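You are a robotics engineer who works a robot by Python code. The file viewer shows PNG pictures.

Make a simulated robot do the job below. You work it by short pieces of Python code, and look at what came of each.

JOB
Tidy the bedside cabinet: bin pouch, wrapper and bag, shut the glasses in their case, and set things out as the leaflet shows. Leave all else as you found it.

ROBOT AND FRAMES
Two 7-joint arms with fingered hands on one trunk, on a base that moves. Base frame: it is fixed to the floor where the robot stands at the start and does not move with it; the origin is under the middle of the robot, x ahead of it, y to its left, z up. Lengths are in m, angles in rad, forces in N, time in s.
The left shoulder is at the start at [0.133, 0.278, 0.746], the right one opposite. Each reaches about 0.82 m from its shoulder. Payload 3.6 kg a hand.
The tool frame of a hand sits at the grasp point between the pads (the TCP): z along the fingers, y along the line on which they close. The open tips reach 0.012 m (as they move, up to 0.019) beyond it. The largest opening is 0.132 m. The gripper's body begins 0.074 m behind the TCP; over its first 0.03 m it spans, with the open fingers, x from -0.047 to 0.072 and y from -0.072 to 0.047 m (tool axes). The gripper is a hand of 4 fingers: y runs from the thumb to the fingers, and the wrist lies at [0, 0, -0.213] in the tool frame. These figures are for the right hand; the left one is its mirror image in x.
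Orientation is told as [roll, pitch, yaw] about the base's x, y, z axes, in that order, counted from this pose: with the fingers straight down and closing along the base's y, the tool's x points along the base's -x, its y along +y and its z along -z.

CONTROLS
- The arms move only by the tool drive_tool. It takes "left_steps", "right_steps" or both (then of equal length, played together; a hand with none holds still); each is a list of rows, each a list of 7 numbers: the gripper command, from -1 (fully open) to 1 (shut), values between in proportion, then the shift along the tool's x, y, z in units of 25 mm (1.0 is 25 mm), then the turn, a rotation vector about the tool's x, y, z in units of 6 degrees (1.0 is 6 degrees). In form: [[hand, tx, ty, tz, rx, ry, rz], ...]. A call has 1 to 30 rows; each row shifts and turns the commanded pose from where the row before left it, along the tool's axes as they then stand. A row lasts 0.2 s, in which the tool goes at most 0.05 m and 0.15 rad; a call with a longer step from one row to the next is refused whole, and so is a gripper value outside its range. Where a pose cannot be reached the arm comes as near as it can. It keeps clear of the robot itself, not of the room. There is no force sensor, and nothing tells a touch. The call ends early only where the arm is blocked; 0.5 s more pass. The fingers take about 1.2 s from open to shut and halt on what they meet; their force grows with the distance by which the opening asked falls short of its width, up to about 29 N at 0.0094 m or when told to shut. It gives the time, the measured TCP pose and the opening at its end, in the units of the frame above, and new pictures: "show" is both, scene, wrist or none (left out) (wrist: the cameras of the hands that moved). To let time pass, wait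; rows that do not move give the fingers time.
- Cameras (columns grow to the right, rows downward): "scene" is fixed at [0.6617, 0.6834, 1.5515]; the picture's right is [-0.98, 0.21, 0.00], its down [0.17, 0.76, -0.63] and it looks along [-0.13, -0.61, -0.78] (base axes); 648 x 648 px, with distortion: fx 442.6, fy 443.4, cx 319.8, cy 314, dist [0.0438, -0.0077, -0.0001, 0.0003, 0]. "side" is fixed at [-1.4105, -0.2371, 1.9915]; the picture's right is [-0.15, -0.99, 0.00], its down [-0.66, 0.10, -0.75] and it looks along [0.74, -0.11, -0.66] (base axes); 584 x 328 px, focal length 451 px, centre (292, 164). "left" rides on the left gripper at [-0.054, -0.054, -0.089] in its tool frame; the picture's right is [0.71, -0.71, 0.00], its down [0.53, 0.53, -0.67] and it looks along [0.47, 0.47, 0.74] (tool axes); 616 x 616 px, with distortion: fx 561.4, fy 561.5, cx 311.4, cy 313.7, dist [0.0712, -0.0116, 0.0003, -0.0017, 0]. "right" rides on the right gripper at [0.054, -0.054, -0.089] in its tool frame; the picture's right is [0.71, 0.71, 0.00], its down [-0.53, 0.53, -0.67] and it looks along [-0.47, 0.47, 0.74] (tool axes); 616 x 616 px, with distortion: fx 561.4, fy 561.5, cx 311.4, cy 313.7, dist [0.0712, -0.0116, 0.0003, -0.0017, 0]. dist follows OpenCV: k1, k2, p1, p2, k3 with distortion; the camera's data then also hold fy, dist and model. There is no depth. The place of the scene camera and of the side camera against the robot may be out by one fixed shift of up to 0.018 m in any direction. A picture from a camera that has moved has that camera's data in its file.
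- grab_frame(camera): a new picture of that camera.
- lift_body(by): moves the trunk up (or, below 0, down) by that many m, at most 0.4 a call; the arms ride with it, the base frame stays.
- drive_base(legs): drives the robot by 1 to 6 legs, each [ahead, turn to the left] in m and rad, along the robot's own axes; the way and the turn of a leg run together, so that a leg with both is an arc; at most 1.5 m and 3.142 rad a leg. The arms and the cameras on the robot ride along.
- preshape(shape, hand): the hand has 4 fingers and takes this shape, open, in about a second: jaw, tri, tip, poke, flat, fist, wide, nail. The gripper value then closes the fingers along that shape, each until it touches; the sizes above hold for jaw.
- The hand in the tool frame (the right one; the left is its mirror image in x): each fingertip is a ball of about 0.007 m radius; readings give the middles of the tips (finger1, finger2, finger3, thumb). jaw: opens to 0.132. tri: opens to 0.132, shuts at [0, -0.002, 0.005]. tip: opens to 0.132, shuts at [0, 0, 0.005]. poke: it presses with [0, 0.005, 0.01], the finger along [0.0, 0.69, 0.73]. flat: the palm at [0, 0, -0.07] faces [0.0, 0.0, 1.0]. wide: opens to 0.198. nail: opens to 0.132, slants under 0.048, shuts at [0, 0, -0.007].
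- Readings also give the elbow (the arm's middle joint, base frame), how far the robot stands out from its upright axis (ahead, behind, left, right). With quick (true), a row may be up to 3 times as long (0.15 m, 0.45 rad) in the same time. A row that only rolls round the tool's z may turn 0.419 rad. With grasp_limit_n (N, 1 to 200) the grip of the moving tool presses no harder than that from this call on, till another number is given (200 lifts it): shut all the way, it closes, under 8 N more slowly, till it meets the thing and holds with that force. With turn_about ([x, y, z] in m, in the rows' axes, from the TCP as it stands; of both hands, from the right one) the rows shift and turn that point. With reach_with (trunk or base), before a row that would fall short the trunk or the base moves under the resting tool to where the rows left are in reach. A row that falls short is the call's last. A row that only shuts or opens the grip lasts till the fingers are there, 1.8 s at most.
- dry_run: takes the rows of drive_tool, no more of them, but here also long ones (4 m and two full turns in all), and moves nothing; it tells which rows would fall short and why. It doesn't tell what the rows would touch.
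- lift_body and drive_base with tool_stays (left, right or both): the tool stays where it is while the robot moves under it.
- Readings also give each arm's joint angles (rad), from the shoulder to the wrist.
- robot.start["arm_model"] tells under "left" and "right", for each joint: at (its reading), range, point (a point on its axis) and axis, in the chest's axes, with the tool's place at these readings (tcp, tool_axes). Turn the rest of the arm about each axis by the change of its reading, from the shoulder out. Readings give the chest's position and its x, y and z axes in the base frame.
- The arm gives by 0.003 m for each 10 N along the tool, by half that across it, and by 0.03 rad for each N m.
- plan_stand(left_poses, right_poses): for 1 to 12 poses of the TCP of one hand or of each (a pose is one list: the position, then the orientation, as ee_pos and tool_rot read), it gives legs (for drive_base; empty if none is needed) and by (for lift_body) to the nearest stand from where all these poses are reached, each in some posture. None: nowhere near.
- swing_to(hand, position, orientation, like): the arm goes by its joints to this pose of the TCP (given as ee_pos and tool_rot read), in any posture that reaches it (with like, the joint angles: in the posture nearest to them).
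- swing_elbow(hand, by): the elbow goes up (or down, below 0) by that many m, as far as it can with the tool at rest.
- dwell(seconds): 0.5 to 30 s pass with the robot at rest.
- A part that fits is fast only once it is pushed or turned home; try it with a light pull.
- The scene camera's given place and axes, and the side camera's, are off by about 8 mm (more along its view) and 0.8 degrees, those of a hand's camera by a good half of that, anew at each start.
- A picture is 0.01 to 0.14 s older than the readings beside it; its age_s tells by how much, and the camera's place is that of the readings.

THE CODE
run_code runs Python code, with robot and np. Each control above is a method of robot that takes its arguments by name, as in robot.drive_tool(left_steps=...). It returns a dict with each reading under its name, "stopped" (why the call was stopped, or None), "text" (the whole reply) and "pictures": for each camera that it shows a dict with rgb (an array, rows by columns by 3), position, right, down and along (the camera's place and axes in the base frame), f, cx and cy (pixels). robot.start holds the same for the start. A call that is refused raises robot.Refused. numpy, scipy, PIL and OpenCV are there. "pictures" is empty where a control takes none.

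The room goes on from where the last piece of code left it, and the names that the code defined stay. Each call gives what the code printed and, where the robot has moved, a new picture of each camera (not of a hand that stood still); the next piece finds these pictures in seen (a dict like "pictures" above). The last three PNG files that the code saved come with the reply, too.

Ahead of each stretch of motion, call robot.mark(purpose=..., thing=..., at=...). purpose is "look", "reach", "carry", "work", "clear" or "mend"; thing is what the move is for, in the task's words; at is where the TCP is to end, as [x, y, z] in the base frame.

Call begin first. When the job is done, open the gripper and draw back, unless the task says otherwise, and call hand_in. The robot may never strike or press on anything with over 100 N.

Request:
begin()

```text
The code runs in /workdir/runs/start0.
time_s: 0.0
left_ee_pos: [0.4304, 0.2704, 0.6284]
left_tool_rot: [-0.002, 0.003, -0.001]
left_grip_width: 0.1316
left_shape: jaw
left_fingertips: [[-0.0729, 0.0004, 0.0047], [0.0, 0.0729, 0.0046], [0.0729, 0.0004, 0.005], [0.0009, -0.0732, 0.0053]]
left_joint angles: [1.381, 1.237, -0.431, 2.25, -1.384, 2.004, -0.255]
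left_elbow: [0.3356, 0.515, 0.7168]
right_ee_pos: [0.334, -0.1169, 0.6234]
right_tool_rot: [0.001, -0.001, -0.001]
right_grip_width: 0.1319
right_shape: jaw
right_fingertips: [[0.0718, 0.0001, 0.0054], [-0.0003, 0.0723, 0.0055], [-0.0722, 0.0001, 0.005], [-0.0002, -0.0733, 0.0044]]
right_joint angles: [1.742, 0.728, -0.757, 2.421, 1.817, -1.969, 0.506]
right_elbow: [0.4368, -0.3603, 0.7192]
trunk travel left (down, up): [-0.025, 0.651]
robot x, y, heading: [-0.0012, -0.0009, -0.0]
stands out: [0.511, 0.25, 0.587, 0.436]
chest position: [0.0919, -0.0006, 0.7475]
chest axes: [[0.9018, 0.0, -0.4322], [0.0, 1.0, 0.0], [0.4322, 0.0, 0.9018]]
at 0 s; pictures: scene, right, left, side
```

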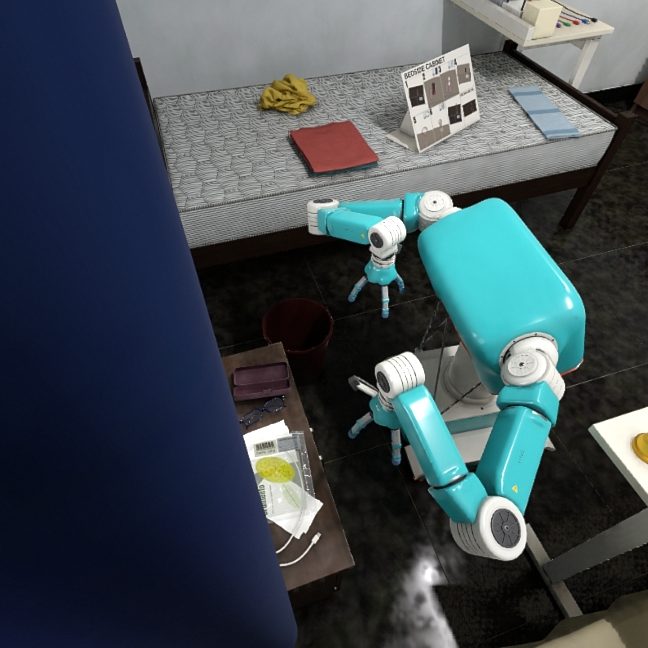

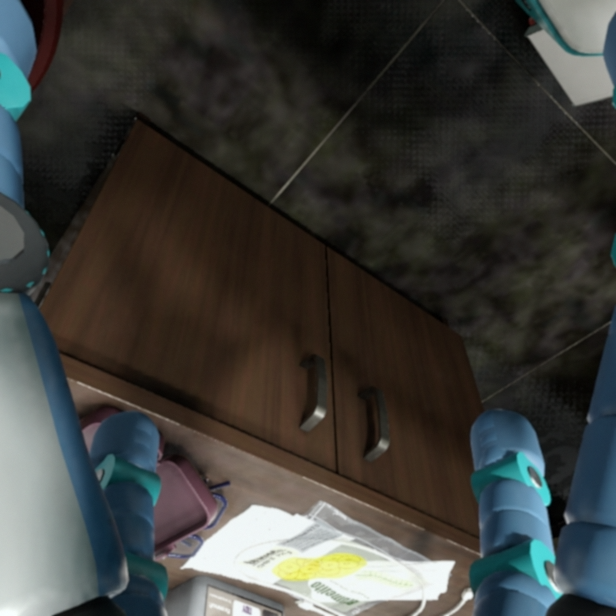

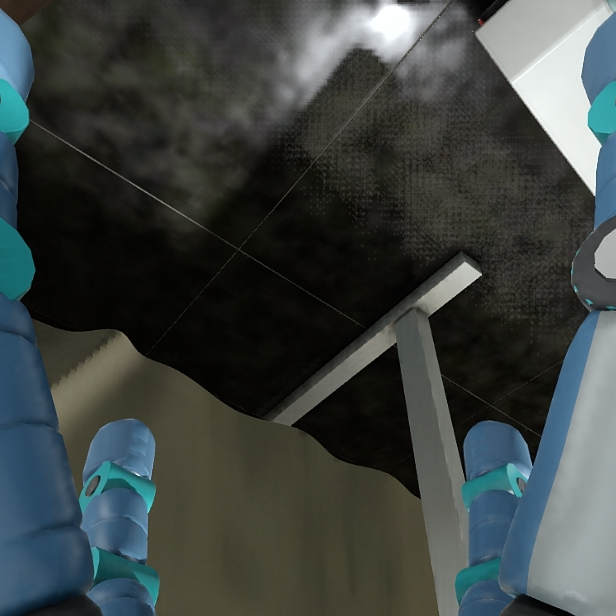

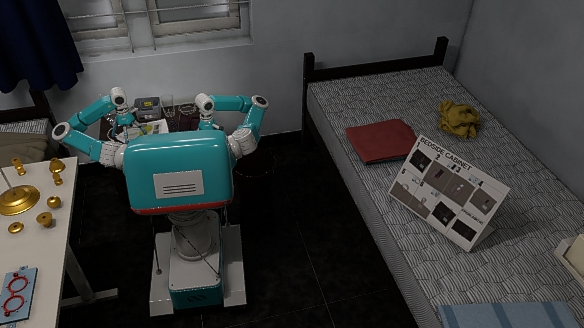

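```python
import numpy as np, cv2, os
from PIL import Image
print(robot.start.keys())
P=robot.start['pictures']
for k,v in P.items():
    print(k,{a:(b if a!='rgb' else b.shape) for a,b in v.items()})
def crop(p,box,s,name,gamma=1.0):
    im=p['rgb'] if isinstance(p,dict) else p
    x0,y0,x1,y1=box
    c=im[y0:y1,x0:x1]
    c=cv2.resize(c,None,fx=s,fy=s,interpolation=cv2.INTER_CUBIC)
    if gamma!=1: c=(255*(c/255.)**gamma).astype(np.uint8)
    Image.fromarray(c).save(name)
crop(P['scene'],(380,35,500,165),8,'a.png')
crop(P['side'],(380,125,520,260),8,'b.png')
crop(P['scene'],(200,280,380,620),3,'c.png',0.7)
print(robot.start['arm_model'])
print(os.getcwd())
```

```text
dict_keys(['stopped', 'text', 'time_s', 'left_ee_pos', 'left_tool_rot', 'left_grip_width', 'left_shape', 'left_fingertips', 'left_joint angles', 'left_elbow', 'right_ee_pos', 'right_tool_rot', 'right_grip_width', 'right_shape', 'right_fingertips', 'right_joint angles', 'right_elbow', 'trunk travel left (down, up)', 'robot x, y, heading', 'stands out', 'chest position', 'chest axes', 'pictures', 'arm_model'])
scene {'position': array([0.6617, 0.6834, 1.5515]), 'right': array([-0.9771,  0.2127,  0.    ]), 'down': array([ 0.1655,  0.7604, -0.628 ]), 'along': array([-0.1336, -0.6136, -0.7782]), 'f': 442.6, 'cx': 319.8, 'cy': 314.0, 'fy': 443.4, 'dist': array([ 0.0438, -0.0077, -0.0001,  0.0003,  0.    ]), 'model': 'radial', 'age_s': 0.093, 'rgb': (648, 648, 3)}
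right {'position': array([ 0.2806, -0.1702,  0.7132]), 'right': array([-7.070e-01,  7.072e-01, -1.000e-04]), 'down': array([0.5265, 0.5264, 0.6676]), 'along': array([ 0.4721,  0.4719, -0.7445]), 'f': 561.4, 'cx': 311.4, 'cy': 313.7, 'fy': 561.5, 'dist': array([ 0.0712, -0.0116,  0.0003, -0.0017,  0.    ]), 'model': 'radial', 'age_s': 0.013, 'rgb': (616, 616, 3)}
left {'position': array([0.4851, 0.2177, 0.7172]), 'right': array([-7.069e-01, -7.073e-01,  4.000e-04]), 'down': array([-0.526 ,  0.5261,  0.6683]), 'along': array([-0.4729,  0.4722, -0.744 ]), 'f': 561.4, 'cx': 311.4, 'cy': 313.7, 'fy': 561.5, 'dist': array([ 0.0712, -0.0116,  0.0003, -0.0017,  0.    ]), 'model': 'radial', 'age_s': 0.047, 'rgb': (616, 616, 3)}
side {'position': array([-1.4105, -0.2371,  1.9915]), 'right': array([-0.1489, -0.9889,  0.    ]), 'down': array([-0.6551,  0.0987, -0.749 ]), 'along': array([ 0.7407, -0.1115, -0.6625]), 'f': 450.6, 'cx': 292.0, 'cy': 164.0, 'age_s': 0.117, 'rgb': (328, 584, 3)}
{'left': {'at': [1.38143, 1.23744, -0.43022, 2.24955, -1.38352, 2.00381, -0.25464], 'range': [[-1.15192, 2.96706], [-0.40143, 2.56563], [-2.56563, 2.56563], [0.03491, 2.51327], [-2.86234, 2.86234], [-2.00713, 2.00713], [-3.00197, 3.00197]], 'point': [[0.0184, 0.2146, 0.0011], [0.0382, 0.2778, 0.0167], [0.0925, 0.3529, 0.0291], [0.234, 0.5143, 0.079], [0.2587, 0.4427, 0.1392], [0.2635, 0.2707, 0.2326], [0.2873, 0.2707, 0.183]], 'axis': [[0.0004, -0.9553, -0.2955], [0.1871, -0.2903, 0.9385], [-0.5811, -0.803, -0.1325], [0.6418, -0.352, -0.6813], [-0.0247, 0.8785, -0.4772], [0.8725, 0.2519, 0.4186], [-0.4325, 0.0, 0.9016]], 'slides': [False, False, False, False, False, False, False], 'tcp': [0.3556, 0.2707, 0.0407], 'tool_axes': [[-0.9016, 0.0, -0.4325], [0.0, 1.0, 0.0], [0.4325, 0.0, -0.9016]]}, 'right':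 {'at': [1.74184, 0.72763, -0.75817, 2.4213, 1.81654, -1.96838, 0.50562], 'range': [[-1.15192, 2.96706], [-0.40143, 2.56563], [-2.56563, 2.56563], [0.03491, 2.51327], [-2.86234, 2.86234], [-2.00713, 2.00713], [-3.00197, 3.00197]], 'point': [[0.0184, -0.2146, 0.0011], [0.0382, -0.2757, 0.0235], [0.1221, -0.3085, 0.049], [0.3224, -0.361, 0.1242], [0.2906, -0.2754, 0.1557], [0.1789, -0.1174, 0.1861], [0.2027, -0.1174, 0.1365]], 'axis': [[-0.0004, -0.9553, 0.2955], [0.1714, -0.2912, -0.9412], [0.8963, -0.3504, 0.2716], [-0.4147, -0.4461, 0.7931], [-0.5704, 0.8066, 0.1554], [0.7886, 0.4847, 0.3783], [0.4327, -0.0003, -0.9015]], 'slides': [False, False, False, False, False, False, False], 'tcp': [0.271, -0.1175, -0.0058], 'tool_axes': [[-0.9015, -0.0005, -0.4327], [-0.0003, 1.0, -0.0005], [0.4327, -0.0003, -0.9015]]}}
/workdir/runs/start0
at 0 s; pictures: a.png, b.png, c.png
```

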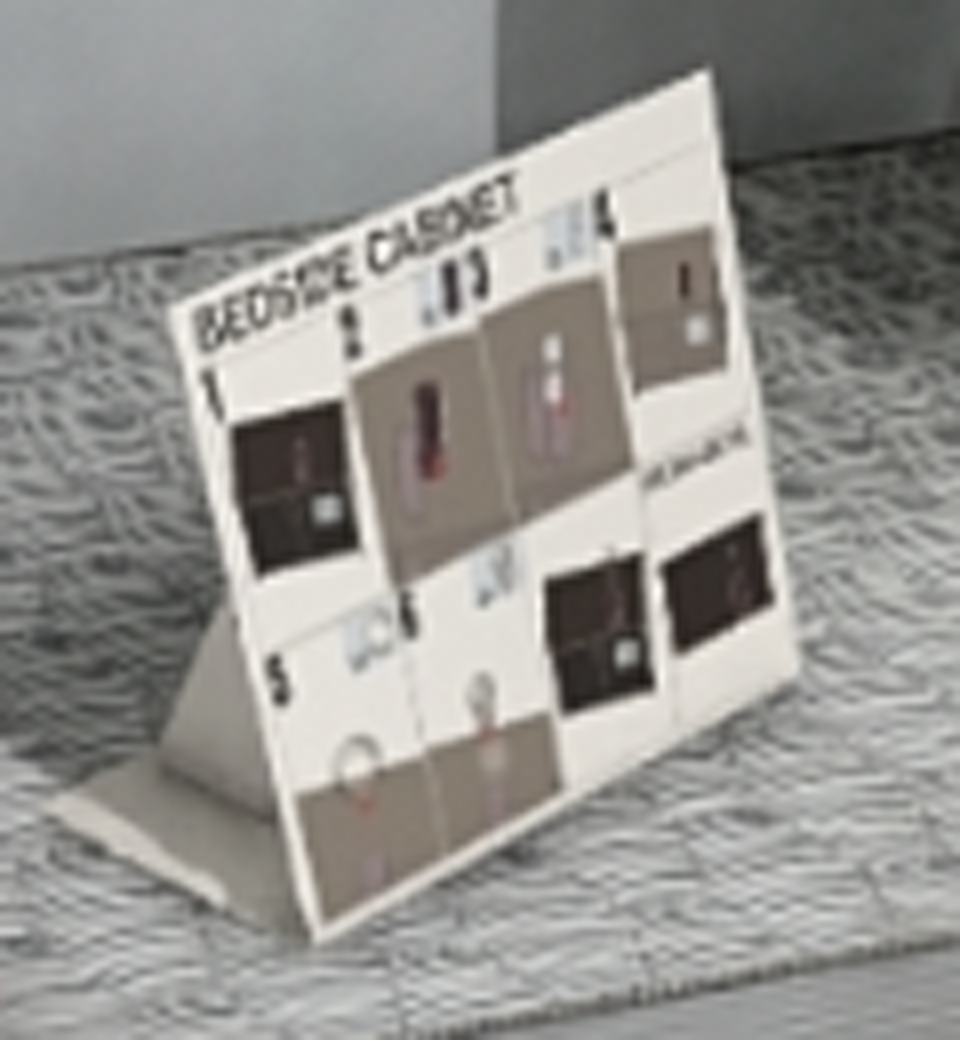

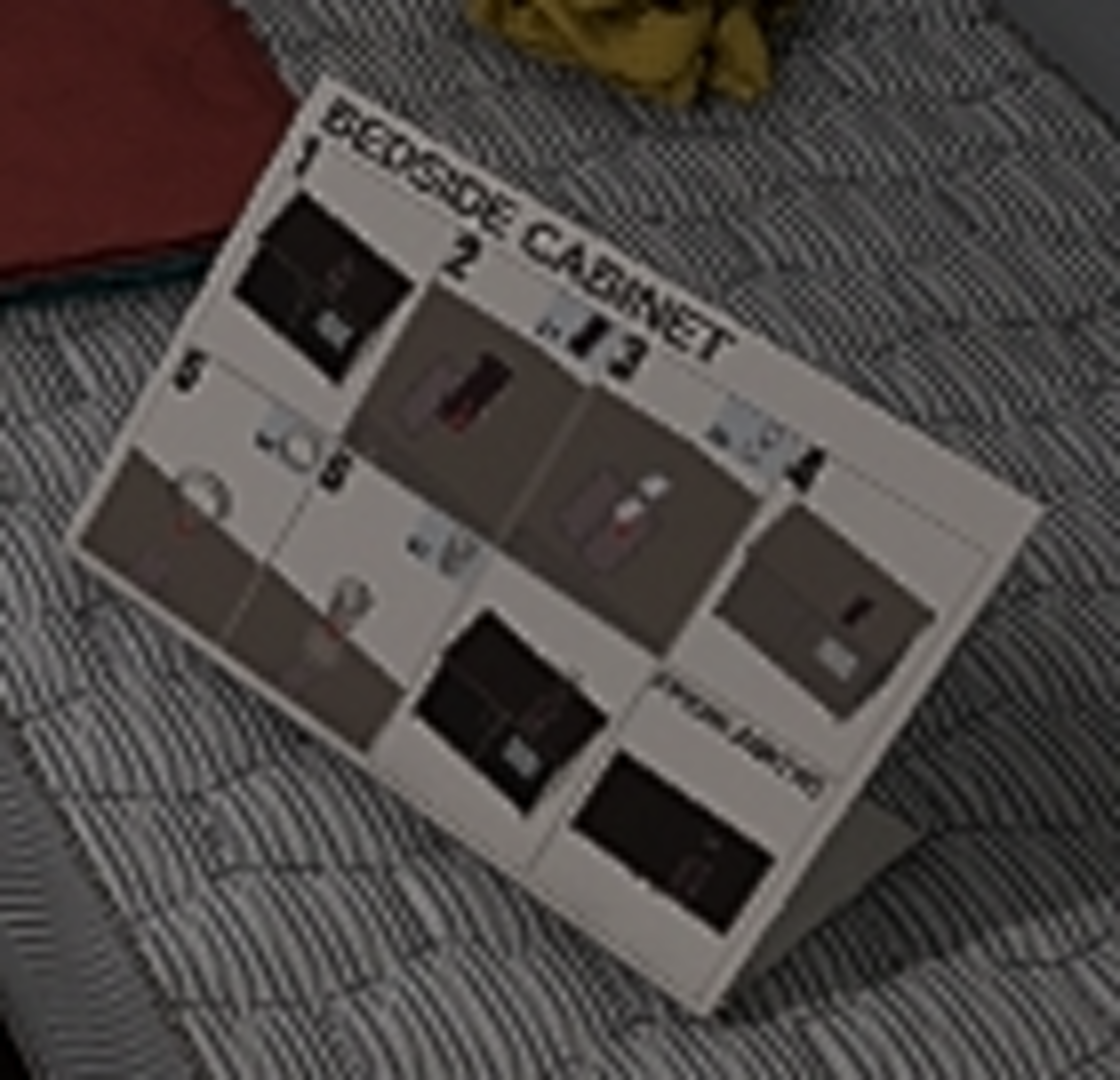

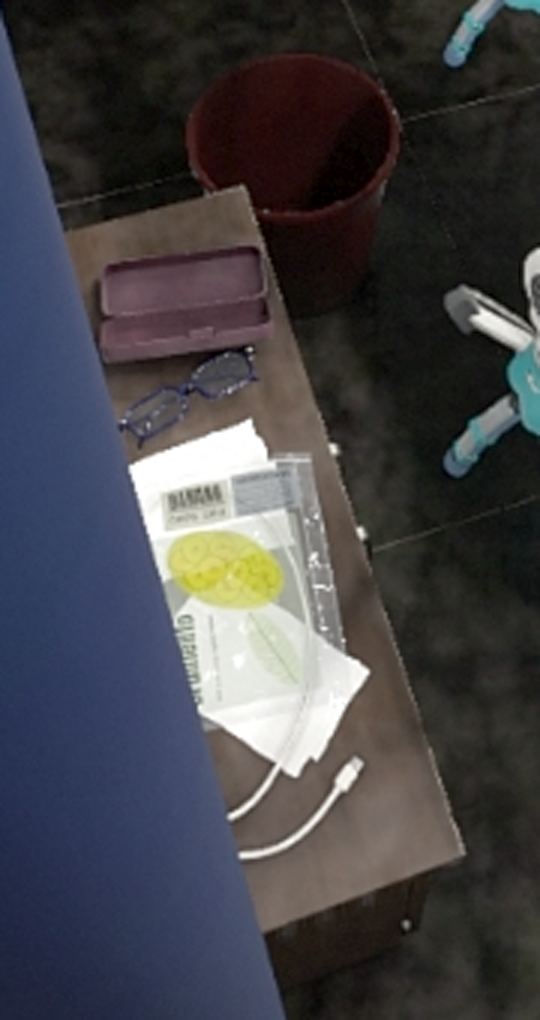

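```python
from scipy.spatial.transform import Rotation as Rot
def Kd(p):
    K=np.array([[p['f'],0,p['cx']],[0,p.get('fy',p['f']),p['cy']],[0,0,1.]])
    d=np.array(p.get('dist',np.zeros(5)),float)
    return K,d
def Rc(p): return np.stack([p['right'],p['down'],p['along']],1)
def ray(p,u,v):
    K,d=Kd(p)
    x=cv2.undistortPoints(np.array([[[u,v]]],float),K,d)[0,0]
    r=Rc(p)@np.array([x[0],x[1],1.]); return np.array(p['position']),r/np.linalg.norm(r)
def onz(p,u,v,z):
    o,r=ray(p,u,v); return o+r*(z-o[2])/r[2]
def proj(p,X):
    K,d=Kd(p); X=np.atleast_2d(np.array(X,float))
    Y=(X-np.array(p['position']))@Rc(p)
    uv,_=cv2.projectPoints(Y,np.zeros(3),np.zeros(3),K,d); return uv[:,0]
def tri(*obs):
    A=np.zeros((3,3));b=np.zeros(3);L=[]
    for p,u,v in obs:
        o,r=ray(p,u,v);M=np.eye(3)-np.outer(r,r);A+=M;b+=M@o;L.append((o,M))
    X=np.linalg.solve(A,b)
    return X,[float(np.linalg.norm(M@(X-o))) for o,M in L]
np.set_printoptions(precision=4,suppress=True)
S=P['scene'];D=P['side'];R0=P['right']
cs=[(380+170/8,35+307/8),(380+708/8,35+66/8),(380+800/8,35+673/8),(380+317/8,35+945/8)]
cd=[(380+325/8,125+75/8),(380+1045/8,125+510/8),(380+705/8,125+1015/8),(380+65/8,125+545/8)]
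LC=[]
for a,b in zip(cs,cd):
    X,e=tri((S,a[0]-.5,a[1]-.5),(D,b[0]-.5,b[1]-.5));LC.append(X);print(X,e)
LC=np.array(LC)
print(np.linalg.norm(LC[0]-LC[1]),np.linalg.norm(LC[1]-LC[2]))
ims={'scene':[],'side':[]}
for i in range(8):
    for c in ims:
        r=robot.grab_frame(camera=c); ims[c].append(r['pictures'][c]['rgb'].astype(float))
print(r['time_s'])
avg={c:np.mean(ims[c],0) for c in ims}
print([np.std(ims[c],0).mean() for c in ims])
out=[]
for c,cc in(('scene',cs),('side',cd)):
    H=cv2.getPerspectiveTransform(np.float32(cc)-.5,np.float32([[0,0],[1200,0],[1200,850],[0,850]]))
    w=cv2.warpPerspective(avg[c].astype(np.float32),H,(1200,850),flags=cv2.INTER_LANCZOS4)
    w=np.clip(w/np.percentile(w,98),0,1)**0.7*255
    Image.fromarray(w.astype(np.uint8)).save(c+'_r.png')
crop(avg['side'].astype(np.uint8),(90,70,290,190),6,'c.png',0.6)
```

```text
[-0.007  -0.9876  0.8169] [0.015171689297764667, 0.015171689297764876]
[-0.368  -1.1969  0.8141] [0.017366552006227123, 0.017366552006227172]
[-0.438  -1.0676  0.5533] [0.019713199957495296, 0.01971319995749558]
[-0.0799 -0.858   0.5581] [0.01632005238453503, 0.016320052384535377]
0.41723930133219356 0.2993857475766712
Traceback (most recent call last):
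  File "code2", line 37, in <module>
    print(r['time_s'])
          ~^^^^^^^^^^
KeyError: 'time_s'
at 0 s; pictures: none, as the robot has not moved
```

```python
print(r.keys())
avg={c:np.mean(ims[c],0) for c in ims}
print([np.std(ims[c],0).mean() for c in ims])
out=[]
for c,cc in(('scene',cs),('side',cd)):
    H=cv2.getPerspectiveTransform(np.float32(cc)-.5,np.float32([[0,0],[1200,0],[1200,850],[0,850]]))
    w=cv2.warpPerspective(avg[c].astype(np.float32),H,(1200,850),flags=cv2.INTER_LANCZOS4)
    w=np.clip(w/np.percentile(w,98),0,1)**0.7*255
    Image.fromarray(w.astype(np.uint8)).save(c+'_r.png')
crop(avg['side'].astype(np.uint8),(90,70,290,190),6,'c.png',0.6)
```

```text
dict_keys(['stopped', 'text', 'taken', 'pictures'])
[np.float64(0.7478049581143261), np.float64(0.6834759677896528)]
at 0 s; pictures: scene_r.png, side_r.png, c.png
```

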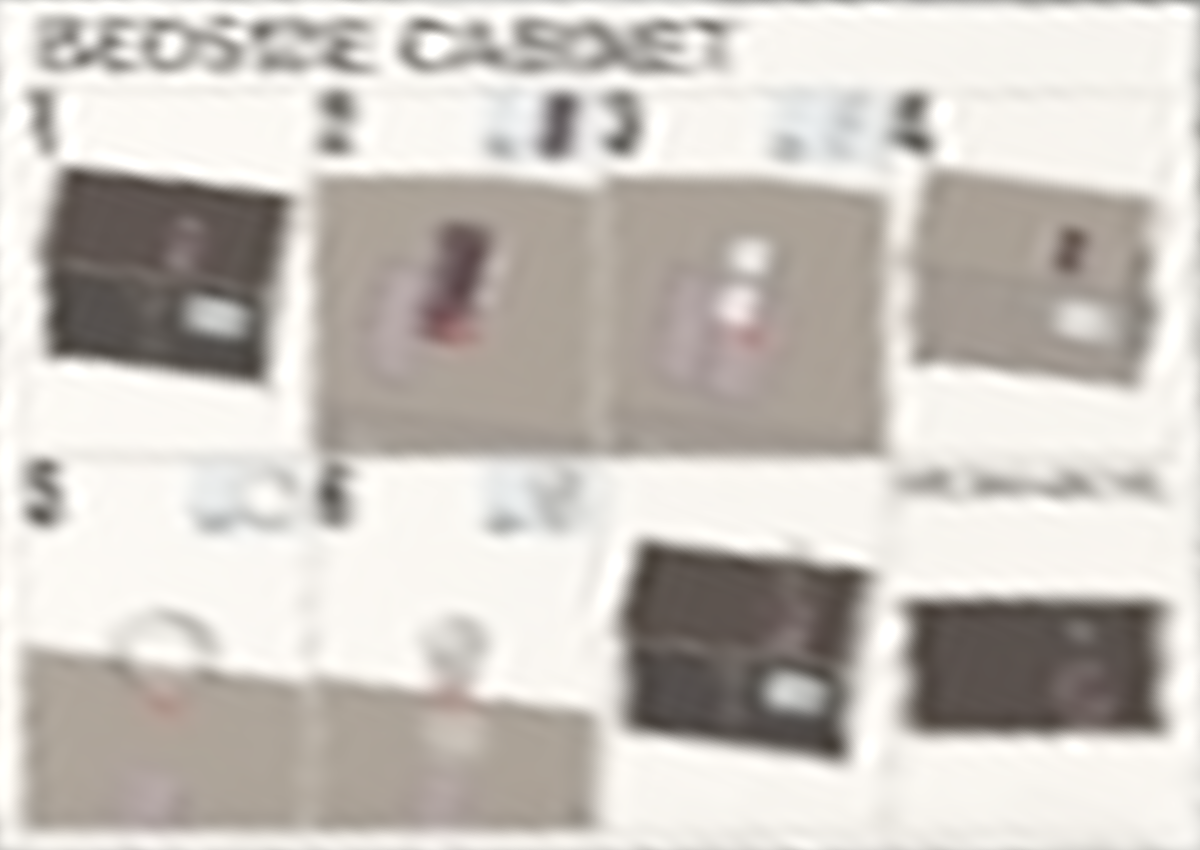

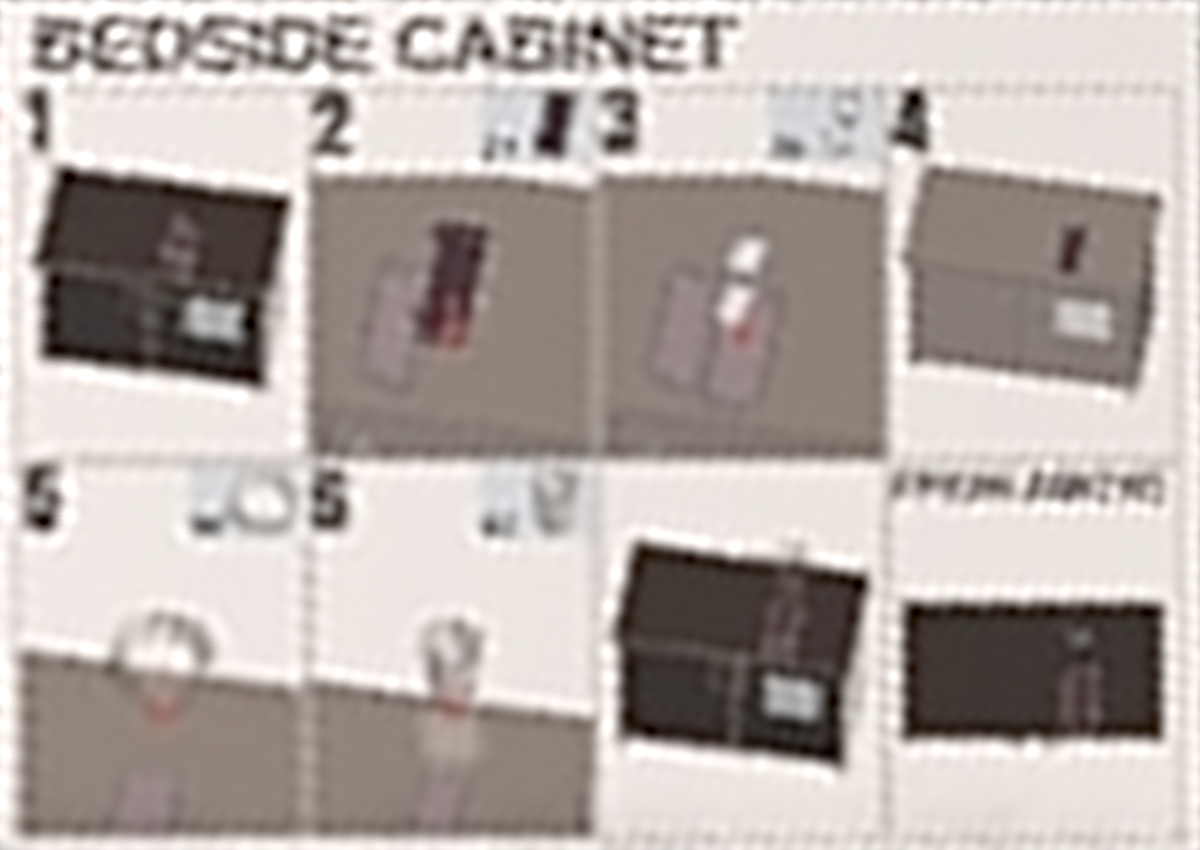

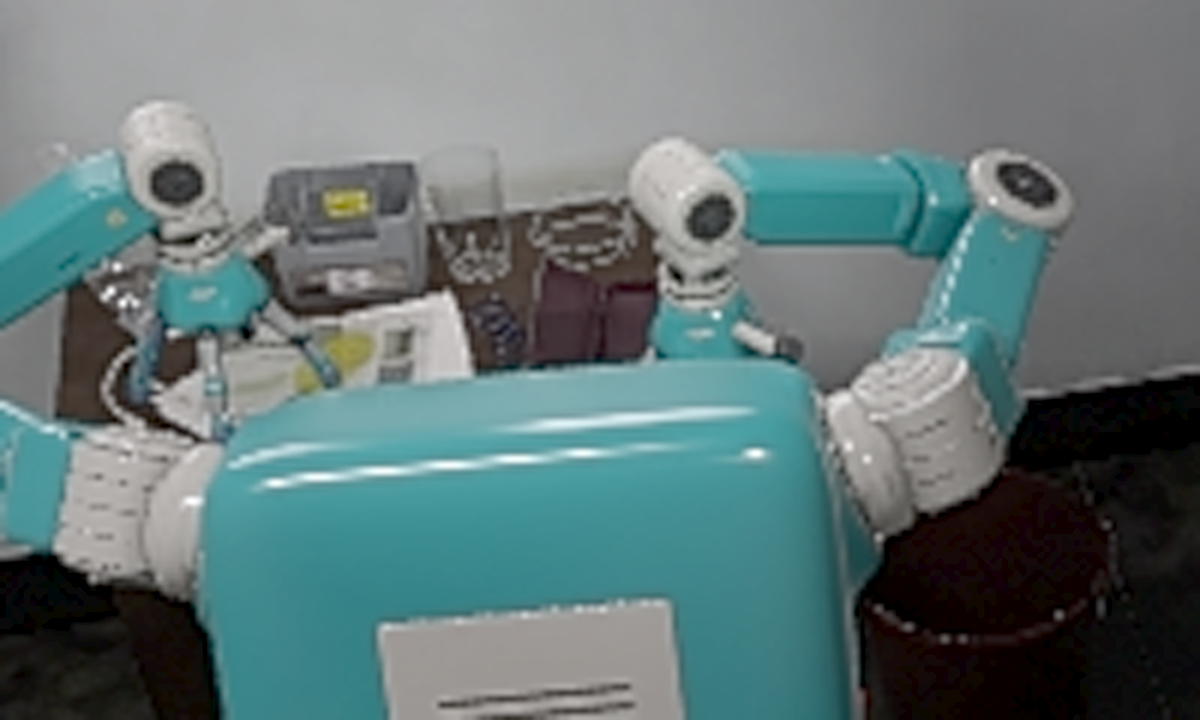

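```python
def grid(p,box,s,name,gamma=1.0,step=20):
    im=p['rgb'] if isinstance(p,dict) else p
    x0,y0,x1,y1=box
    c=cv2.resize(im[y0:y1,x0:x1],None,fx=s,fy=s,interpolation=cv2.INTER_CUBIC)
    if gamma!=1: c=(255*(c/255.)**gamma).astype(np.uint8)
    c=np.ascontiguousarray(c)
    for x in range((x0+step-1)//step*step,x1,step):
        X=int((x-x0+.5)*s); cv2.line(c,(X,0),(X,8),(0,255,0),1); cv2.putText(c,str(x),(X-12,20),0,0.4,(0,255,0),1)
        for y in range((y0+step-1)//step*step,y1,step):
            Y=int((y-y0+.5)*s); cv2.circle(c,(X,Y),1,(0,255,0),-1)
    for y in range((y0+step-1)//step*step,y1,step):
        Y=int((y-y0+.5)*s); cv2.putText(c,str(y),(2,Y+4),0,0.4,(0,255,0),1)
    Image.fromarray(c).save(name)
grid(R0,(0,300,616,616),2,'a.png',0.8)
grid(S,(210,330,370,610),4,'b.png',0.8)
# paper corner, plug
print(tri((S,283.5,419.7),(R0,250,505)))
print(tri((S,322.5,504.5),(R0,454,561)))
print(tri((S,303.5,431.5),(R0,321,501)))
for z in (0.42,0.45,0.48):
    print(z,onz(S,281,342,z),onz(S,354.5,564.5,z),onz(R0,70,380,z),onz(R0,470,548,z))
print(onz(R0,137,117,0.03),onz(R0,463,336,0.03))
```

```text
(array([0.652 , 0.1354, 0.4393]), [0.010470468129250869, 0.010470468129250954])
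(array([0.5948, 0.3715, 0.4333]), [0.007766574883944844, 0.007766574883944925])
(array([0.6054, 0.1804, 0.4368]), [0.009636957065797936, 0.009636957065797981])
0.42 [ 0.6098 -0.1249  0.42  ] [0.5446 0.5099 0.42  ] [ 0.6467 -0.0674  0.42  ] [0.5869 0.3814 0.42  ]
0.45 [ 0.6112 -0.1035  0.45  ] [0.5477 0.5145 0.45  ] [ 0.6093 -0.078   0.45  ] [0.5555 0.3249 0.45  ]
0.48 [ 0.6125 -0.082   0.48  ] [0.5508 0.5191 0.48  ] [ 0.5718 -0.0885  0.48  ] [0.5242 0.2685 0.48  ]
[ 0.6356 -0.1182  0.03  ] [0.5686 0.4795 0.03  ]
at 0 s; pictures: a.png, b.png
```

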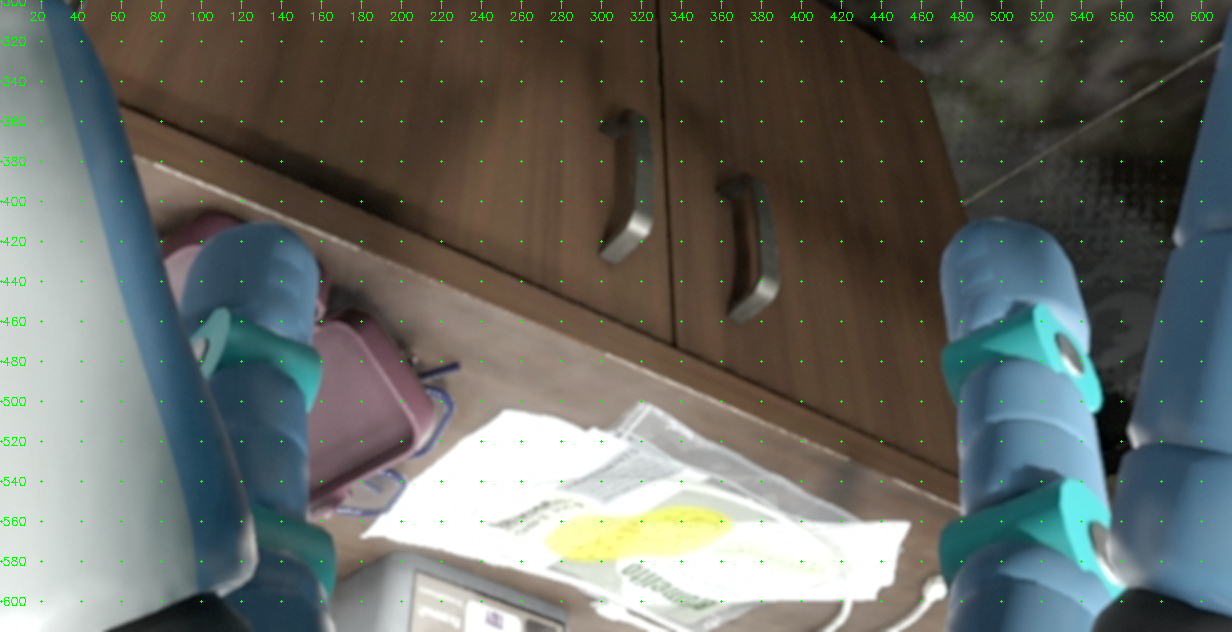

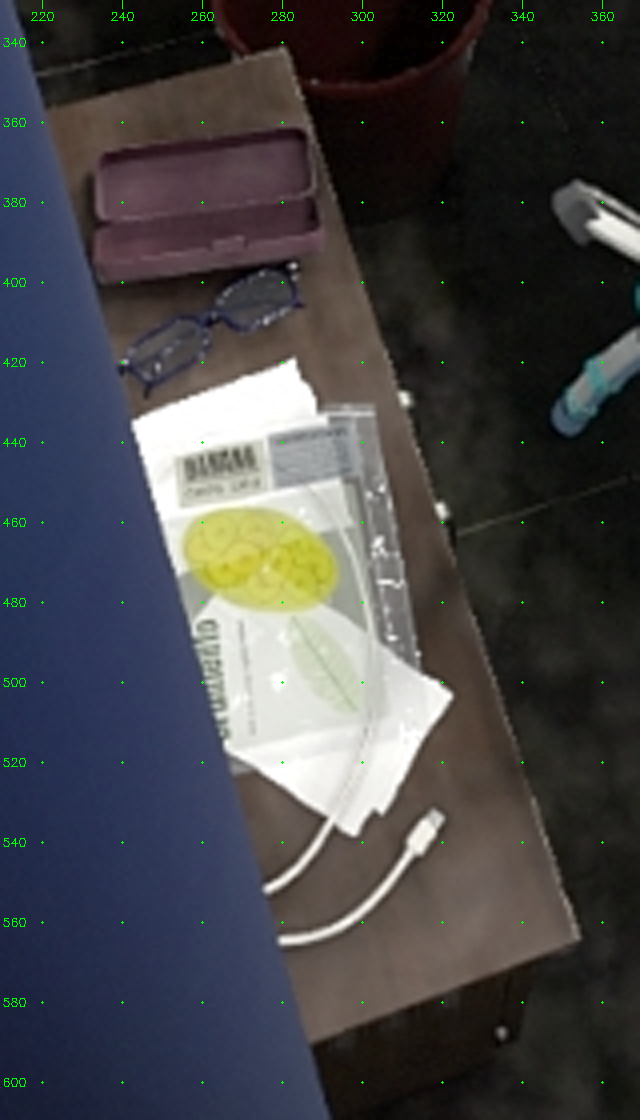

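```python
from scipy.optimize import least_squares, minimize
from scipy.spatial.transform import Slerp
AM=robot.start['arm_model']
RZ=np.diag([-1.,1,-1])
def rpy2R(r): return Rot.from_euler('xyz',r).as_matrix()@RZ
def R2rpy(R): return Rot.from_matrix(R@RZ).as_euler('xyz')
st=dict(robot.start)
def upd(r):
    for k,v in r.items():
        if k!='pictures': st[k]=v
    return r
def pose(h): return np.array(st[h+'_ee_pos'],float),rpy2R(st[h+'_tool_rot'])
def chest(): return np.array(st['chest position'],float),np.array(st['chest axes'],float).T
def fk(h,q,ch=None,full=False):
    m=AM[h];R=np.eye(3);t=np.zeros(3);pts=[]
    for i in range(7):
        a=np.array(m['axis'][i]);a=a/np.linalg.norm(a);p=np.array(m['point'][i])
        pts.append(R@p+t)
        Ri=Rot.from_rotvec(a*(q[i]-m['at'][i])).as_matrix()
        t=R@(p-Ri@p)+t;R=R@Ri
    cp,cR=ch if ch is not None else chest()
    T=cp+cR@(R@np.array(m['tcp'])+t);RR=cR@R@np.array(m['tool_axes']).T
    if full: return T,RR,np.array([cp+cR@p for p in pts])
    return T,RR
for h in('left','right'):
    T,RR,pts=fk(h,st[h+'_joint angles'],full=True);print(T,R2rpy(RR),pts)
CAM={}
for h in('left','right'):
    p,R=pose(h);c=P[h];CAM[h]=(R.T@(c['position']-p),R.T@Rc(c));print(CAM[h])
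def campose(h,p,R):
    c=dict(P[h]);o,M=CAM[h];M=R@M
    c.update(position=p+R@o,right=M[:,0],down=M[:,1],along=M[:,2]);return c
q0=np.array(st['right_joint angles']);rg=np.array(AM['right']['range'])
Lc=LC.mean(0);n=np.cross(LC[3]-LC[0],LC[1]-LC[0]);n/=np.linalg.norm(n);print(Lc,n)
def cost(q):
    T,RR,pts=fk('right',q,full=True);c=campose('right',T,RR)
    d=Lc-c['position'];dist=np.linalg.norm(d);d/=dist
    aim=Rc(c)@np.array([0,-0.12,1]);aim/=np.linalg.norm(aim)
    return np.r_[20*(d-aim),15*(dist-0.52),8*max(0,0.72+d@n),0.25*(q-q0),20*max(0,0.78-T[2])]
best=[]
rng=np.random.default_rng(0)
for i in range(12):
    s=least_squares(cost,np.clip(q0+rng.normal(0,0.8,7)*(i>0),rg[:,0]+.16,rg[:,1]-.16),bounds=(rg[:,0]+.15,rg[:,1]-.15));best.append((s.cost,s.x))
best.sort(key=lambda a:a[0])
for cst,q in best[:4]:
    T,RR,pts=fk('right',q,full=True);c=campose('right',T,RR);print(cst,q,T,R2rpy(RR),c['position'],pts[3],proj(c,LC).round())
```

```text
[0.43   0.2701 0.6301] [ 0.0007  0.0003 -0.0009] [[0.109  0.214  0.7405]
 [0.1336 0.2772 0.746 ]
 [0.1879 0.3523 0.7337]
 [0.3371 0.5136 0.7174]
 [0.3854 0.442  0.761 ]
 [0.43   0.2699 0.843 ]
 [0.43   0.27   0.788 ]]
[ 0.334  -0.1182  0.6255] [-0.     -0.001  -0.0004] [[ 0.109  -0.2152  0.7405]
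 [ 0.1365 -0.2763  0.7522]
 [ 0.2232 -0.3091  0.7389]
 [ 0.4363 -0.3617  0.7203]
 [ 0.4213 -0.2761  0.7625]
 [ 0.3338 -0.1182  0.8383]
 [ 0.3338 -0.1181  0.7833]]
(array([-0.0545, -0.0528, -0.0889]), array([[ 0.7062,  0.5285,  0.4711],
       [-0.708 ,  0.5242,  0.4732],
       [ 0.0031, -0.6678,  0.7445]]))
(array([ 0.0533, -0.0533, -0.0899]), array([[ 0.7077, -0.5266, -0.4709],
       [ 0.7065,  0.5276,  0.4716],
       [ 0.0001, -0.6665,  0.7454]]))
[-0.2232 -1.0275  0.6856] [-0.4378  0.7485  0.4981]
0.29817867338545684 [ 2.8171  0.9621  1.1672  2.1169  1.3373  0.0349 -0.008 ] [-0.0901 -0.6863  0.8558] [-1.1967 -0.4669 -1.17  ] [-0.064  -0.5833  0.9055] [ 0.3054 -0.4097  0.9921] [[194. 524.]
 [133. 168.]
 [382.  82.]
 [602. 370.]]
0.33542485187891036 [-0.0554  1.8739 -2.4156  2.3633  0.1174 -1.8571  1.1199] [-0.1986 -0.6417  0.7779] [-1.822   0.1613 -0.4407] [-0.1991 -0.5306  0.8153] [ 0.12   -0.5864  0.8193] [[ -8. 287.]
 [323.  46.]
 [543. 217.]
 [293. 555.]]
0.37172014835591527 [-0.5542  0.9307 -2.4156  1.2308  0.6997 -1.8571  1.5583] [-0.3685 -0.6648  0.778 ] [-1.871   0.2791  0.0229] [-0.4153 -0.5642  0.816 ] [-0.1072 -0.5059  0.6772] [[ 32. 222.]
 [420.  10.]
 [597. 272.]
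 [186. 516.]]
0.3717201487178769 [-0.5542  0.9307 -2.4156  1.2308  0.6997 -1.8571  1.5582] [-0.3685 -0.6648  0.778 ] [-1.871   0.2791  0.0229] [-0.4153 -0.5642  0.816 ] [-0.1072 -0.5059  0.6772] [[ 32. 222.]
 [420.  10.]
 [597. 272.]
 [186. 516.]]
at 0 s; pictures: none, as the robot has not moved
```

```python
def rows_from(p,R,poses,grips):
    rows=[]
    for (p2,R2),g in zip(poses,grips):
        d=R.T@(p2-p)/0.025; w=Rot.from_matrix(R.T@R2).as_rotvec()/np.radians(6)
        rows.append([float(g),*map(float,d),*map(float,w)]);p,R=p2,R2
    return rows
def seg(p0,R0_,p1,R1,n=None,v=0.04,w=0.13):
    ang=np.linalg.norm(Rot.from_matrix(R0_.T@R1).as_rotvec())
    if n is None: n=max(1,int(np.ceil(max(np.linalg.norm(p1-p0)/v,ang/w))))
    rv=Rot.from_matrix(R0_.T@R1).as_rotvec()
    return [(p0+(p1-p0)*k/n,R0_@Rot.from_rotvec(rv*k/n).as_matrix()) for k in range(1,n+1)]
def ik(h,p,R,q0,ch=None,wq=0.01):
    rg=np.array(AM[h]['range'])
    def f(q):
        T,RR=fk(h,q,ch);return np.r_[(T-p)*10,Rot.from_matrix(RR@R.T).as_rotvec()*2,wq*(q-q0)]
    s=least_squares(f,np.clip(q0,rg[:,0]+1e-3,rg[:,1]-1e-3),bounds=(rg[:,0],rg[:,1]));return s.x,np.linalg.norm(s.fun[:6])
def cost2(q):
    T,RR,pts=fk('right',q,full=True);c=campose('right',T,RR)
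    d=Lc-c['position'];dist=np.linalg.norm(d);d/=dist
    aim=Rc(c)@np.array([0,-0.12,1]);aim/=np.linalg.norm(aim)
    return np.r_[10*(d-aim),8*(dist-0.54),6*max(0,0.68+d@n),0.5*(q-q0),20*max(0,0.74-T[2])]
best=[]
for i in range(25):
    s=least_squares(cost2,np.clip(q0+rng.normal(0,1.0,7)*(i>0),rg[:,0]+.11,rg[:,1]-.11),bounds=(rg[:,0]+.1,rg[:,1]-.1));best.append((s.cost,s.x))
best.sort(key=lambda a:a[0]);last=0
for cst,q in best:
    if cst-last<0.01: continue
    last=cst
    T,RR,pts=fk('right',q,full=True);c=campose('right',T,RR);print(round(cst,2),q,T,R2rpy(RR),c['position'],pts[3],proj(c,LC).round().tolist())
p,R=pose('right')
for tgt,rp in [([0.0,-0.66,0.86],[0,0,-2.7]),([0.0,-0.66,0.86],[-0.4,0.1,-2.7])]:
    R1=Rot.from_rotvec([rp[0],rp[1],0]).as_matrix()@rpy2R([0,0,rp[2]])
    pm=np.array([0.3,-0.5,0.8]);Rm=R@Rot.from_rotvec(Rot.from_matrix(R.T@R1).as_rotvec()*0.5).as_matrix()
    ps=seg(p,R,pm,Rm)+seg(pm,Rm,np.array(tgt),R1)
    print(len(ps),proj(campose('right',np.array(tgt),R1),LC).round().tolist())
    print(robot.dry_run(right_steps=rows_from(p,R,ps,[-1]*len(ps)))['text'])
```

```text
1.03 [ 2.3951  2.4656 -0.1611  1.3847  0.2692 -1.9071  1.4299] [-0.0993 -0.7865  0.9907] [-0.4548  1.138   1.079 ] [-0.0579 -0.7268  1.0827] [ 0.0015 -0.5536  0.8021] [[87.0, 30.0], [537.0, 124.0], [402.0, 344.0], [51.0, 393.0]]
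1.05 [ 2.8671  1.7727  0.9158  2.4133  0.0187 -1.9071  0.6852] [-0.1443 -0.6362  0.8264] [-1.8575  0.5685 -0.4737] [-0.1257 -0.5319  0.8767] [ 0.1614 -0.5668  0.8725] [[2.0, 175.0], [371.0, 65.0], [496.0, 293.0], [221.0, 525.0]]
1.12 [ 2.8671  0.9756  1.4197  2.4133  0.6634 -0.7503  0.3798] [-0.0662 -0.6696  0.8287] [-1.5969 -0.0747 -0.8774] [-0.0323 -0.5675  0.8755] [ 0.2991 -0.415   0.9938] [[54.0, 402.0], [211.0, 101.0], [457.0, 164.0], [480.0, 491.0]]
1.94 [ 0.2209  0.8359 -2.4656  2.4133  1.5235 -1.9071  1.8682] [-0.1755 -0.4504  0.7088] [-2.1499  0.3109 -0.5316] [-0.1675 -0.334   0.7207] [ 0.0527 -0.5018  0.523 ] [[85.0, 223.0], [357.0, 150.0], [487.0, 302.0], [229.0, 449.0]]
4.84 [-0.0309  0.1715 -2.4656  2.4133  1.4419 -1.9071 -2.902 ] [-0.2345 -0.3329  0.715 ] [-1.6512 -0.6926 -0.4995] [-0.2512 -0.2168  0.7163] [-0.0542 -0.3182  0.4753] [[224.0, 379.0], [263.0, 136.0], [442.0, 93.0], [431.0, 376.0]]
6.72 [ 2.3005  1.0402 -2.4656  2.4133  2.7001 -1.9071  1.0447] [ 0.1877 -0.344   0.6877] [-1.88   -0.2983 -0.9745] [ 0.2395 -0.2391  0.6944] [ 0.3979 -0.4187  0.8558] [[165.0, 301.0], [264.0, 195.0], [417.0, 208.0], [382.0, 327.0]]
7.1 [ 2.5231 -0.3014 -0.7077  2.4133  2.7623 -1.1839 -2.1712] [-0.0376 -0.2044  0.7393] [ 0.5586 -0.724  -2.7106] [-0.0113 -0.0901  0.74  ] [ 0.3107 -0.0257  0.8461] [[431.0, 372.0], [257.0, 325.0], [225.0, 179.0], [413.0, 181.0]]
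22 [[478.0, 636.0], [140.0, 760.0], [86.0, 467.0], [301.0, 260.0]]
right hand would fall short: row 3, 15, 16, 17, 18, 19, 20, 21, 22 (row 3: joint 4, 6 at its end (1 is at the shoulder); short by 0.033 m and 0.105 rad; another posture of the arm reaches the last pose; with reach_with the robot looks for a place from which the rows are in reach)
right fingertips at the last pose, as now bent (base frame): [[0.066, -0.63, 0.857], [0.031, -0.726, 0.857], [-0.064, -0.692, 0.857], [-0.031, -0.595, 0.857]]
22 [[445.0, 426.0], [172.0, 494.0], [81.0, 273.0], [282.0, 68.0]]
right hand would fall short: row 2, 3, 4, 17, 18, 19, 20, 21, 22 (row 2: joint 4, 6 at its end (1 is at the shoulder); short by 0.016 m and 0.052 rad; another posture of the arm reaches the last pose; with reach_with the robot looks for a place from which the rows are in reach)
right fingertips at the last pose, as now bent (base frame): [[0.064, -0.635, 0.839], [0.032, -0.723, 0.88], [-0.064, -0.689, 0.876], [-0.033, -0.601, 0.835]]
at 0 s; pictures: scene, side
```

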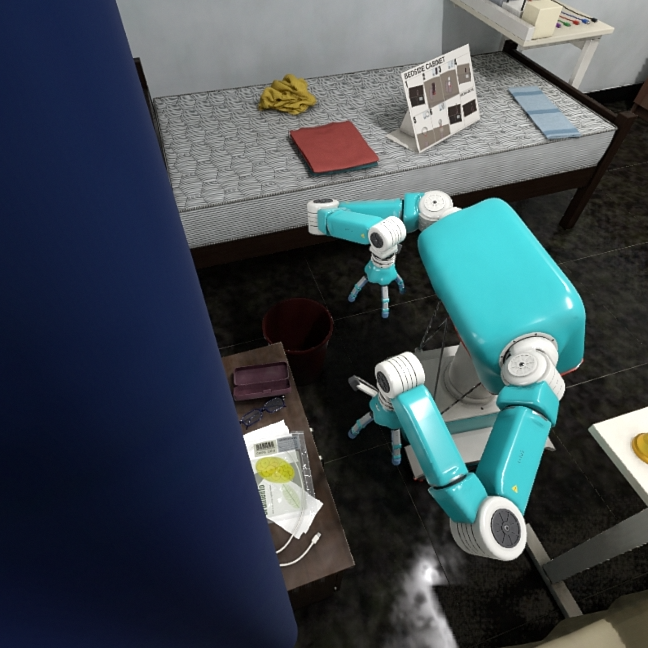

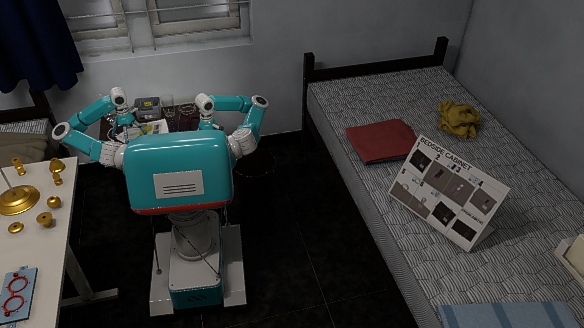

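```python
def cost3(q):
    T,RR,pts=fk('right',q,full=True);c=campose('right',T,RR)
    uv=proj(c,LC);u,v=uv[:,0],uv[:,1]
    lo=np.interp(v,[0,250,420,616],[90,80,170,190]);hi=np.interp(v,[0,250,400,616],[540,560,460,450])
    d=Lc-c['position'];dist=np.linalg.norm(d);d/=dist
    return np.r_[0.03*np.maximum(0,lo-u),0.03*np.maximum(0,u-hi),0.03*np.maximum(0,35-v),0.03*np.maximum(0,v-560),10*(dist-0.48),8*max(0,0.74+d@n),0.35*(q-q0),20*max(0,0.78-T[2])]
sols=[]
for qs in ([2.395,2.46,-0.16,1.385,0.27,-1.9,1.43],[2.85,1.77,0.916,2.4,0.02,-1.9,0.685],[2.85,0.976,1.42,2.4,0.66,-0.75,0.38]):
    s=least_squares(cost3,np.array(qs),bounds=(rg[:,0]+.09,rg[:,1]-.09));q=s.x;sols.append(q)
    T,RR,pts=fk('right',q,full=True);c=campose('right',T,RR);print(round(s.cost,2),q,T,R2rpy(RR),c['position'],pts[3],proj(c,LC).round().tolist())
    for a in np.linspace(0,1,6): print('   ',fk('right',q0+(q-q0)*a)[0])
```

```text
0.59 [ 2.8771  2.4756 -0.3595  1.7734  0.1838 -1.8749  1.6559] [-0.1139 -0.7596  0.9508] [-1.2239  0.9641  0.2341] [-0.0944 -0.6866  1.0406] [ 0.0356 -0.5684  0.7383] [[84.0, 112.0], [545.0, 46.0], [508.0, 329.0], [176.0, 484.0]]
    [ 0.334  -0.1182  0.6255]
    [ 0.4787 -0.1651  0.7614]
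    [ 0.5129 -0.2985  0.9668]
    [ 0.3825 -0.4878  1.1305]
    [ 0.1337 -0.6671  1.1364]
    [-0.1139 -0.7596  0.9508]
0.6 [ 2.6885  1.6358  0.9008  2.2218 -0.3785 -1.7744  0.4031] [-0.1023 -0.7049  0.8617] [-1.6325  0.9902 -0.1497] [-0.0779 -0.6145  0.9323] [ 0.1991 -0.5511  0.8954] [[87.0, 35.0], [510.0, 47.0], [507.0, 332.0], [176.0, 480.0]]
    [ 0.334  -0.1182  0.6255]
    [ 0.4511 -0.1066  0.8147]
    [ 0.427  -0.2079  1.0644]
    [ 0.2407 -0.3986  1.2068]
    [ 0.0099 -0.5951  1.1253]
    [-0.1023 -0.7049  0.8617]
0.64 [ 2.8743  1.2199  1.0692  2.3773 -0.1191 -1.229   0.5132] [-0.0849 -0.7022  0.8685] [-1.7166  0.4298 -0.5033] [-0.0662 -0.6021  0.9268] [ 0.2602 -0.4743  0.9727] [[78.0, 250.0], [393.0, 34.0], [562.0, 249.0], [374.0, 562.0]]
    [ 0.334  -0.1182  0.6255]
    [ 0.41   -0.0612  0.8267]
    [ 0.3455 -0.1201  1.0839]
    [ 0.1459 -0.3038  1.2228]
    [-0.0495 -0.537   1.1314]
    [-0.0849 -0.7022  0.8685]
at 0 s; pictures: none, as the robot has not moved
```

```python
from scipy.interpolate import CubicSpline, PchipInterpolator
from scipy.spatial.transform import RotationSpline
def path(keys,v=0.042,w=0.13,n=None,ease=True,pch=True):
    # keys: list of (p,R); smooth path, rows spaced by limits
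    ps=np.array([k[0] for k in keys],float);Rs=Rot.from_matrix(np.array([k[1] for k in keys]))
    L=[0]
    for i in range(len(keys)-1):
        L.append(L[-1]+max(np.linalg.norm(ps[i+1]-ps[i])/v,(Rs[i].inv()*Rs[i+1]).magnitude()/w,1e-3))
    L=np.array(L);cs=(PchipInterpolator if pch else CubicSpline)(L,ps);sl=Slerp(L,Rs)
    t=np.linspace(0,L[-1],800);PP=cs(t);RR=sl(t)
    ds=np.maximum(np.linalg.norm(np.diff(PP,axis=0),axis=1)/v,(RR[:-1].inv()*RR[1:]).magnitude()/w)+1e-9
    s=np.r_[0,np.cumsum(ds)]
    if n is None: n=max(1,int(np.ceil(s[-1]+(1 if ease and s[-1]>2.5 else 0))))
    wts=np.ones(n)
    if ease and n>3: wts[0]=0.55;wts[-1]=0.45
    tt=np.clip(np.interp(np.cumsum(wts)/wts.sum()*s[-1],s,t),0,L[-1])
    path.t=np.interp(tt,L,np.arange(len(L)))
    return [(cs(x),sl(x).as_matrix()) for x in tt]
p,R=pose('right')
def mid(Ra,Rb,a): return Ra@Rot.from_rotvec(Rot.from_matrix(Ra.T@Rb).as_rotvec()*a).as_matrix()
for q in sols:
    T,RR=fk('right',q)
    keys=[(p,R),(np.array([0.45,-0.33,0.68]),mid(R,RR,0.2)),(np.array([0.32,-0.66,0.8]),mid(R,RR,0.6)),(T,RR)]
    ps=path(keys,v=0.046,pch=False);print(len(ps))
    print(robot.dry_run(right_steps=rows_from(p,R,ps,[-1]*len(ps)))['text'])
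```

```text
26
right hand would fall short: row 10, 11, 12, 13, 14, 15, 16, 17, 18, 19, 20, 21, 22, 23, 24, 25, 26 (row 10: joint 1, 6 at its end (1 is at the shoulder); short by 0.019 m and 0.035 rad; another posture of the arm reaches the last pose; with reach_with the robot looks for a place from which the rows are in reach)
right fingertips at the last pose, as now bent (base frame): [[-0.153, -0.775, 1.012], [-0.173, -0.754, 0.914], [-0.074, -0.756, 0.893], [-0.053, -0.776, 0.991]]
26
right hand would fall short: row 10, 11, 12, 13, 14, 15, 16, 17, 18, 19, 20, 21, 22, 23, 24, 25, 26 (row 10: joint 1, 6 at its end (1 is at the shoulder); short by 0.008 m and 0.017 rad; another posture of the arm reaches the last pose; with reach_with the robot looks for a place from which the rows are in reach)
right fingertips at the last pose, as now bent (base frame): [[-0.141, -0.705, 0.925], [-0.162, -0.706, 0.825], [-0.063, -0.717, 0.804], [-0.041, -0.715, 0.904]]
25
right hand would fall short: row 10, 11, 12, 13, 14, 15, 16, 17, 18, 19, 20, 21, 22, 23, 24, 25 (row 10: joint 1, 6 at its end (1 is at the shoulder); short by 0.018 m and 0.035 rad; another posture of the arm reaches the last pose; with reach_with the robot looks for a place from which the rows are in reach)
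right fingertips at the last pose, as now bent (base frame): [[-0.144, -0.676, 0.902], [-0.117, -0.703, 0.807], [-0.029, -0.739, 0.842], [-0.055, -0.713, 0.937]]
at 0 s; pictures: scene, side
```

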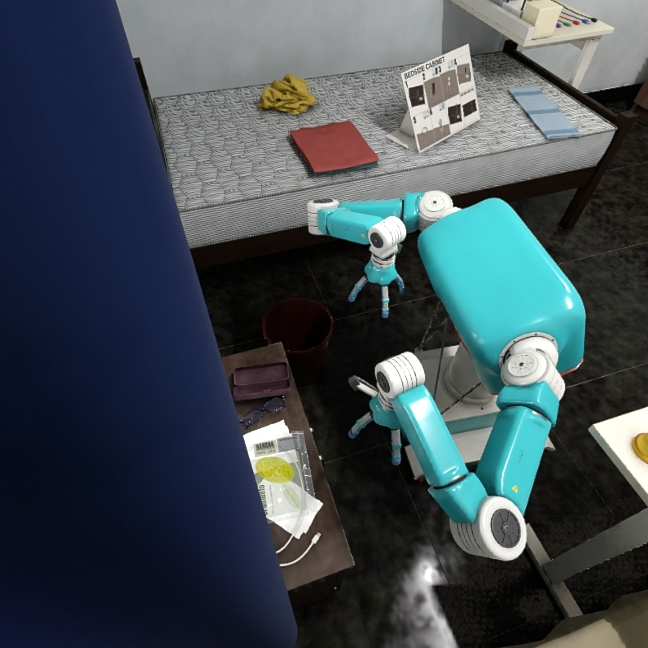

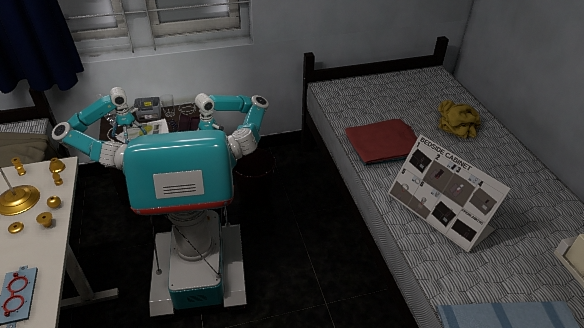

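```python
q=sols[1];T,RR=fk('right',q)
robot.mark(purpose='look',thing='leaflet',at=T.tolist())
try:
    r=upd(robot.swing_to(hand='right',position=T.tolist(),orientation=R2rpy(RR).tolist(),like=q.tolist()));print(r['text'])
except robot.Refused as e: print('refused',e)
```

```text
refused it found no way there; nothing moved
at 0 s; pictures: scene, side
```

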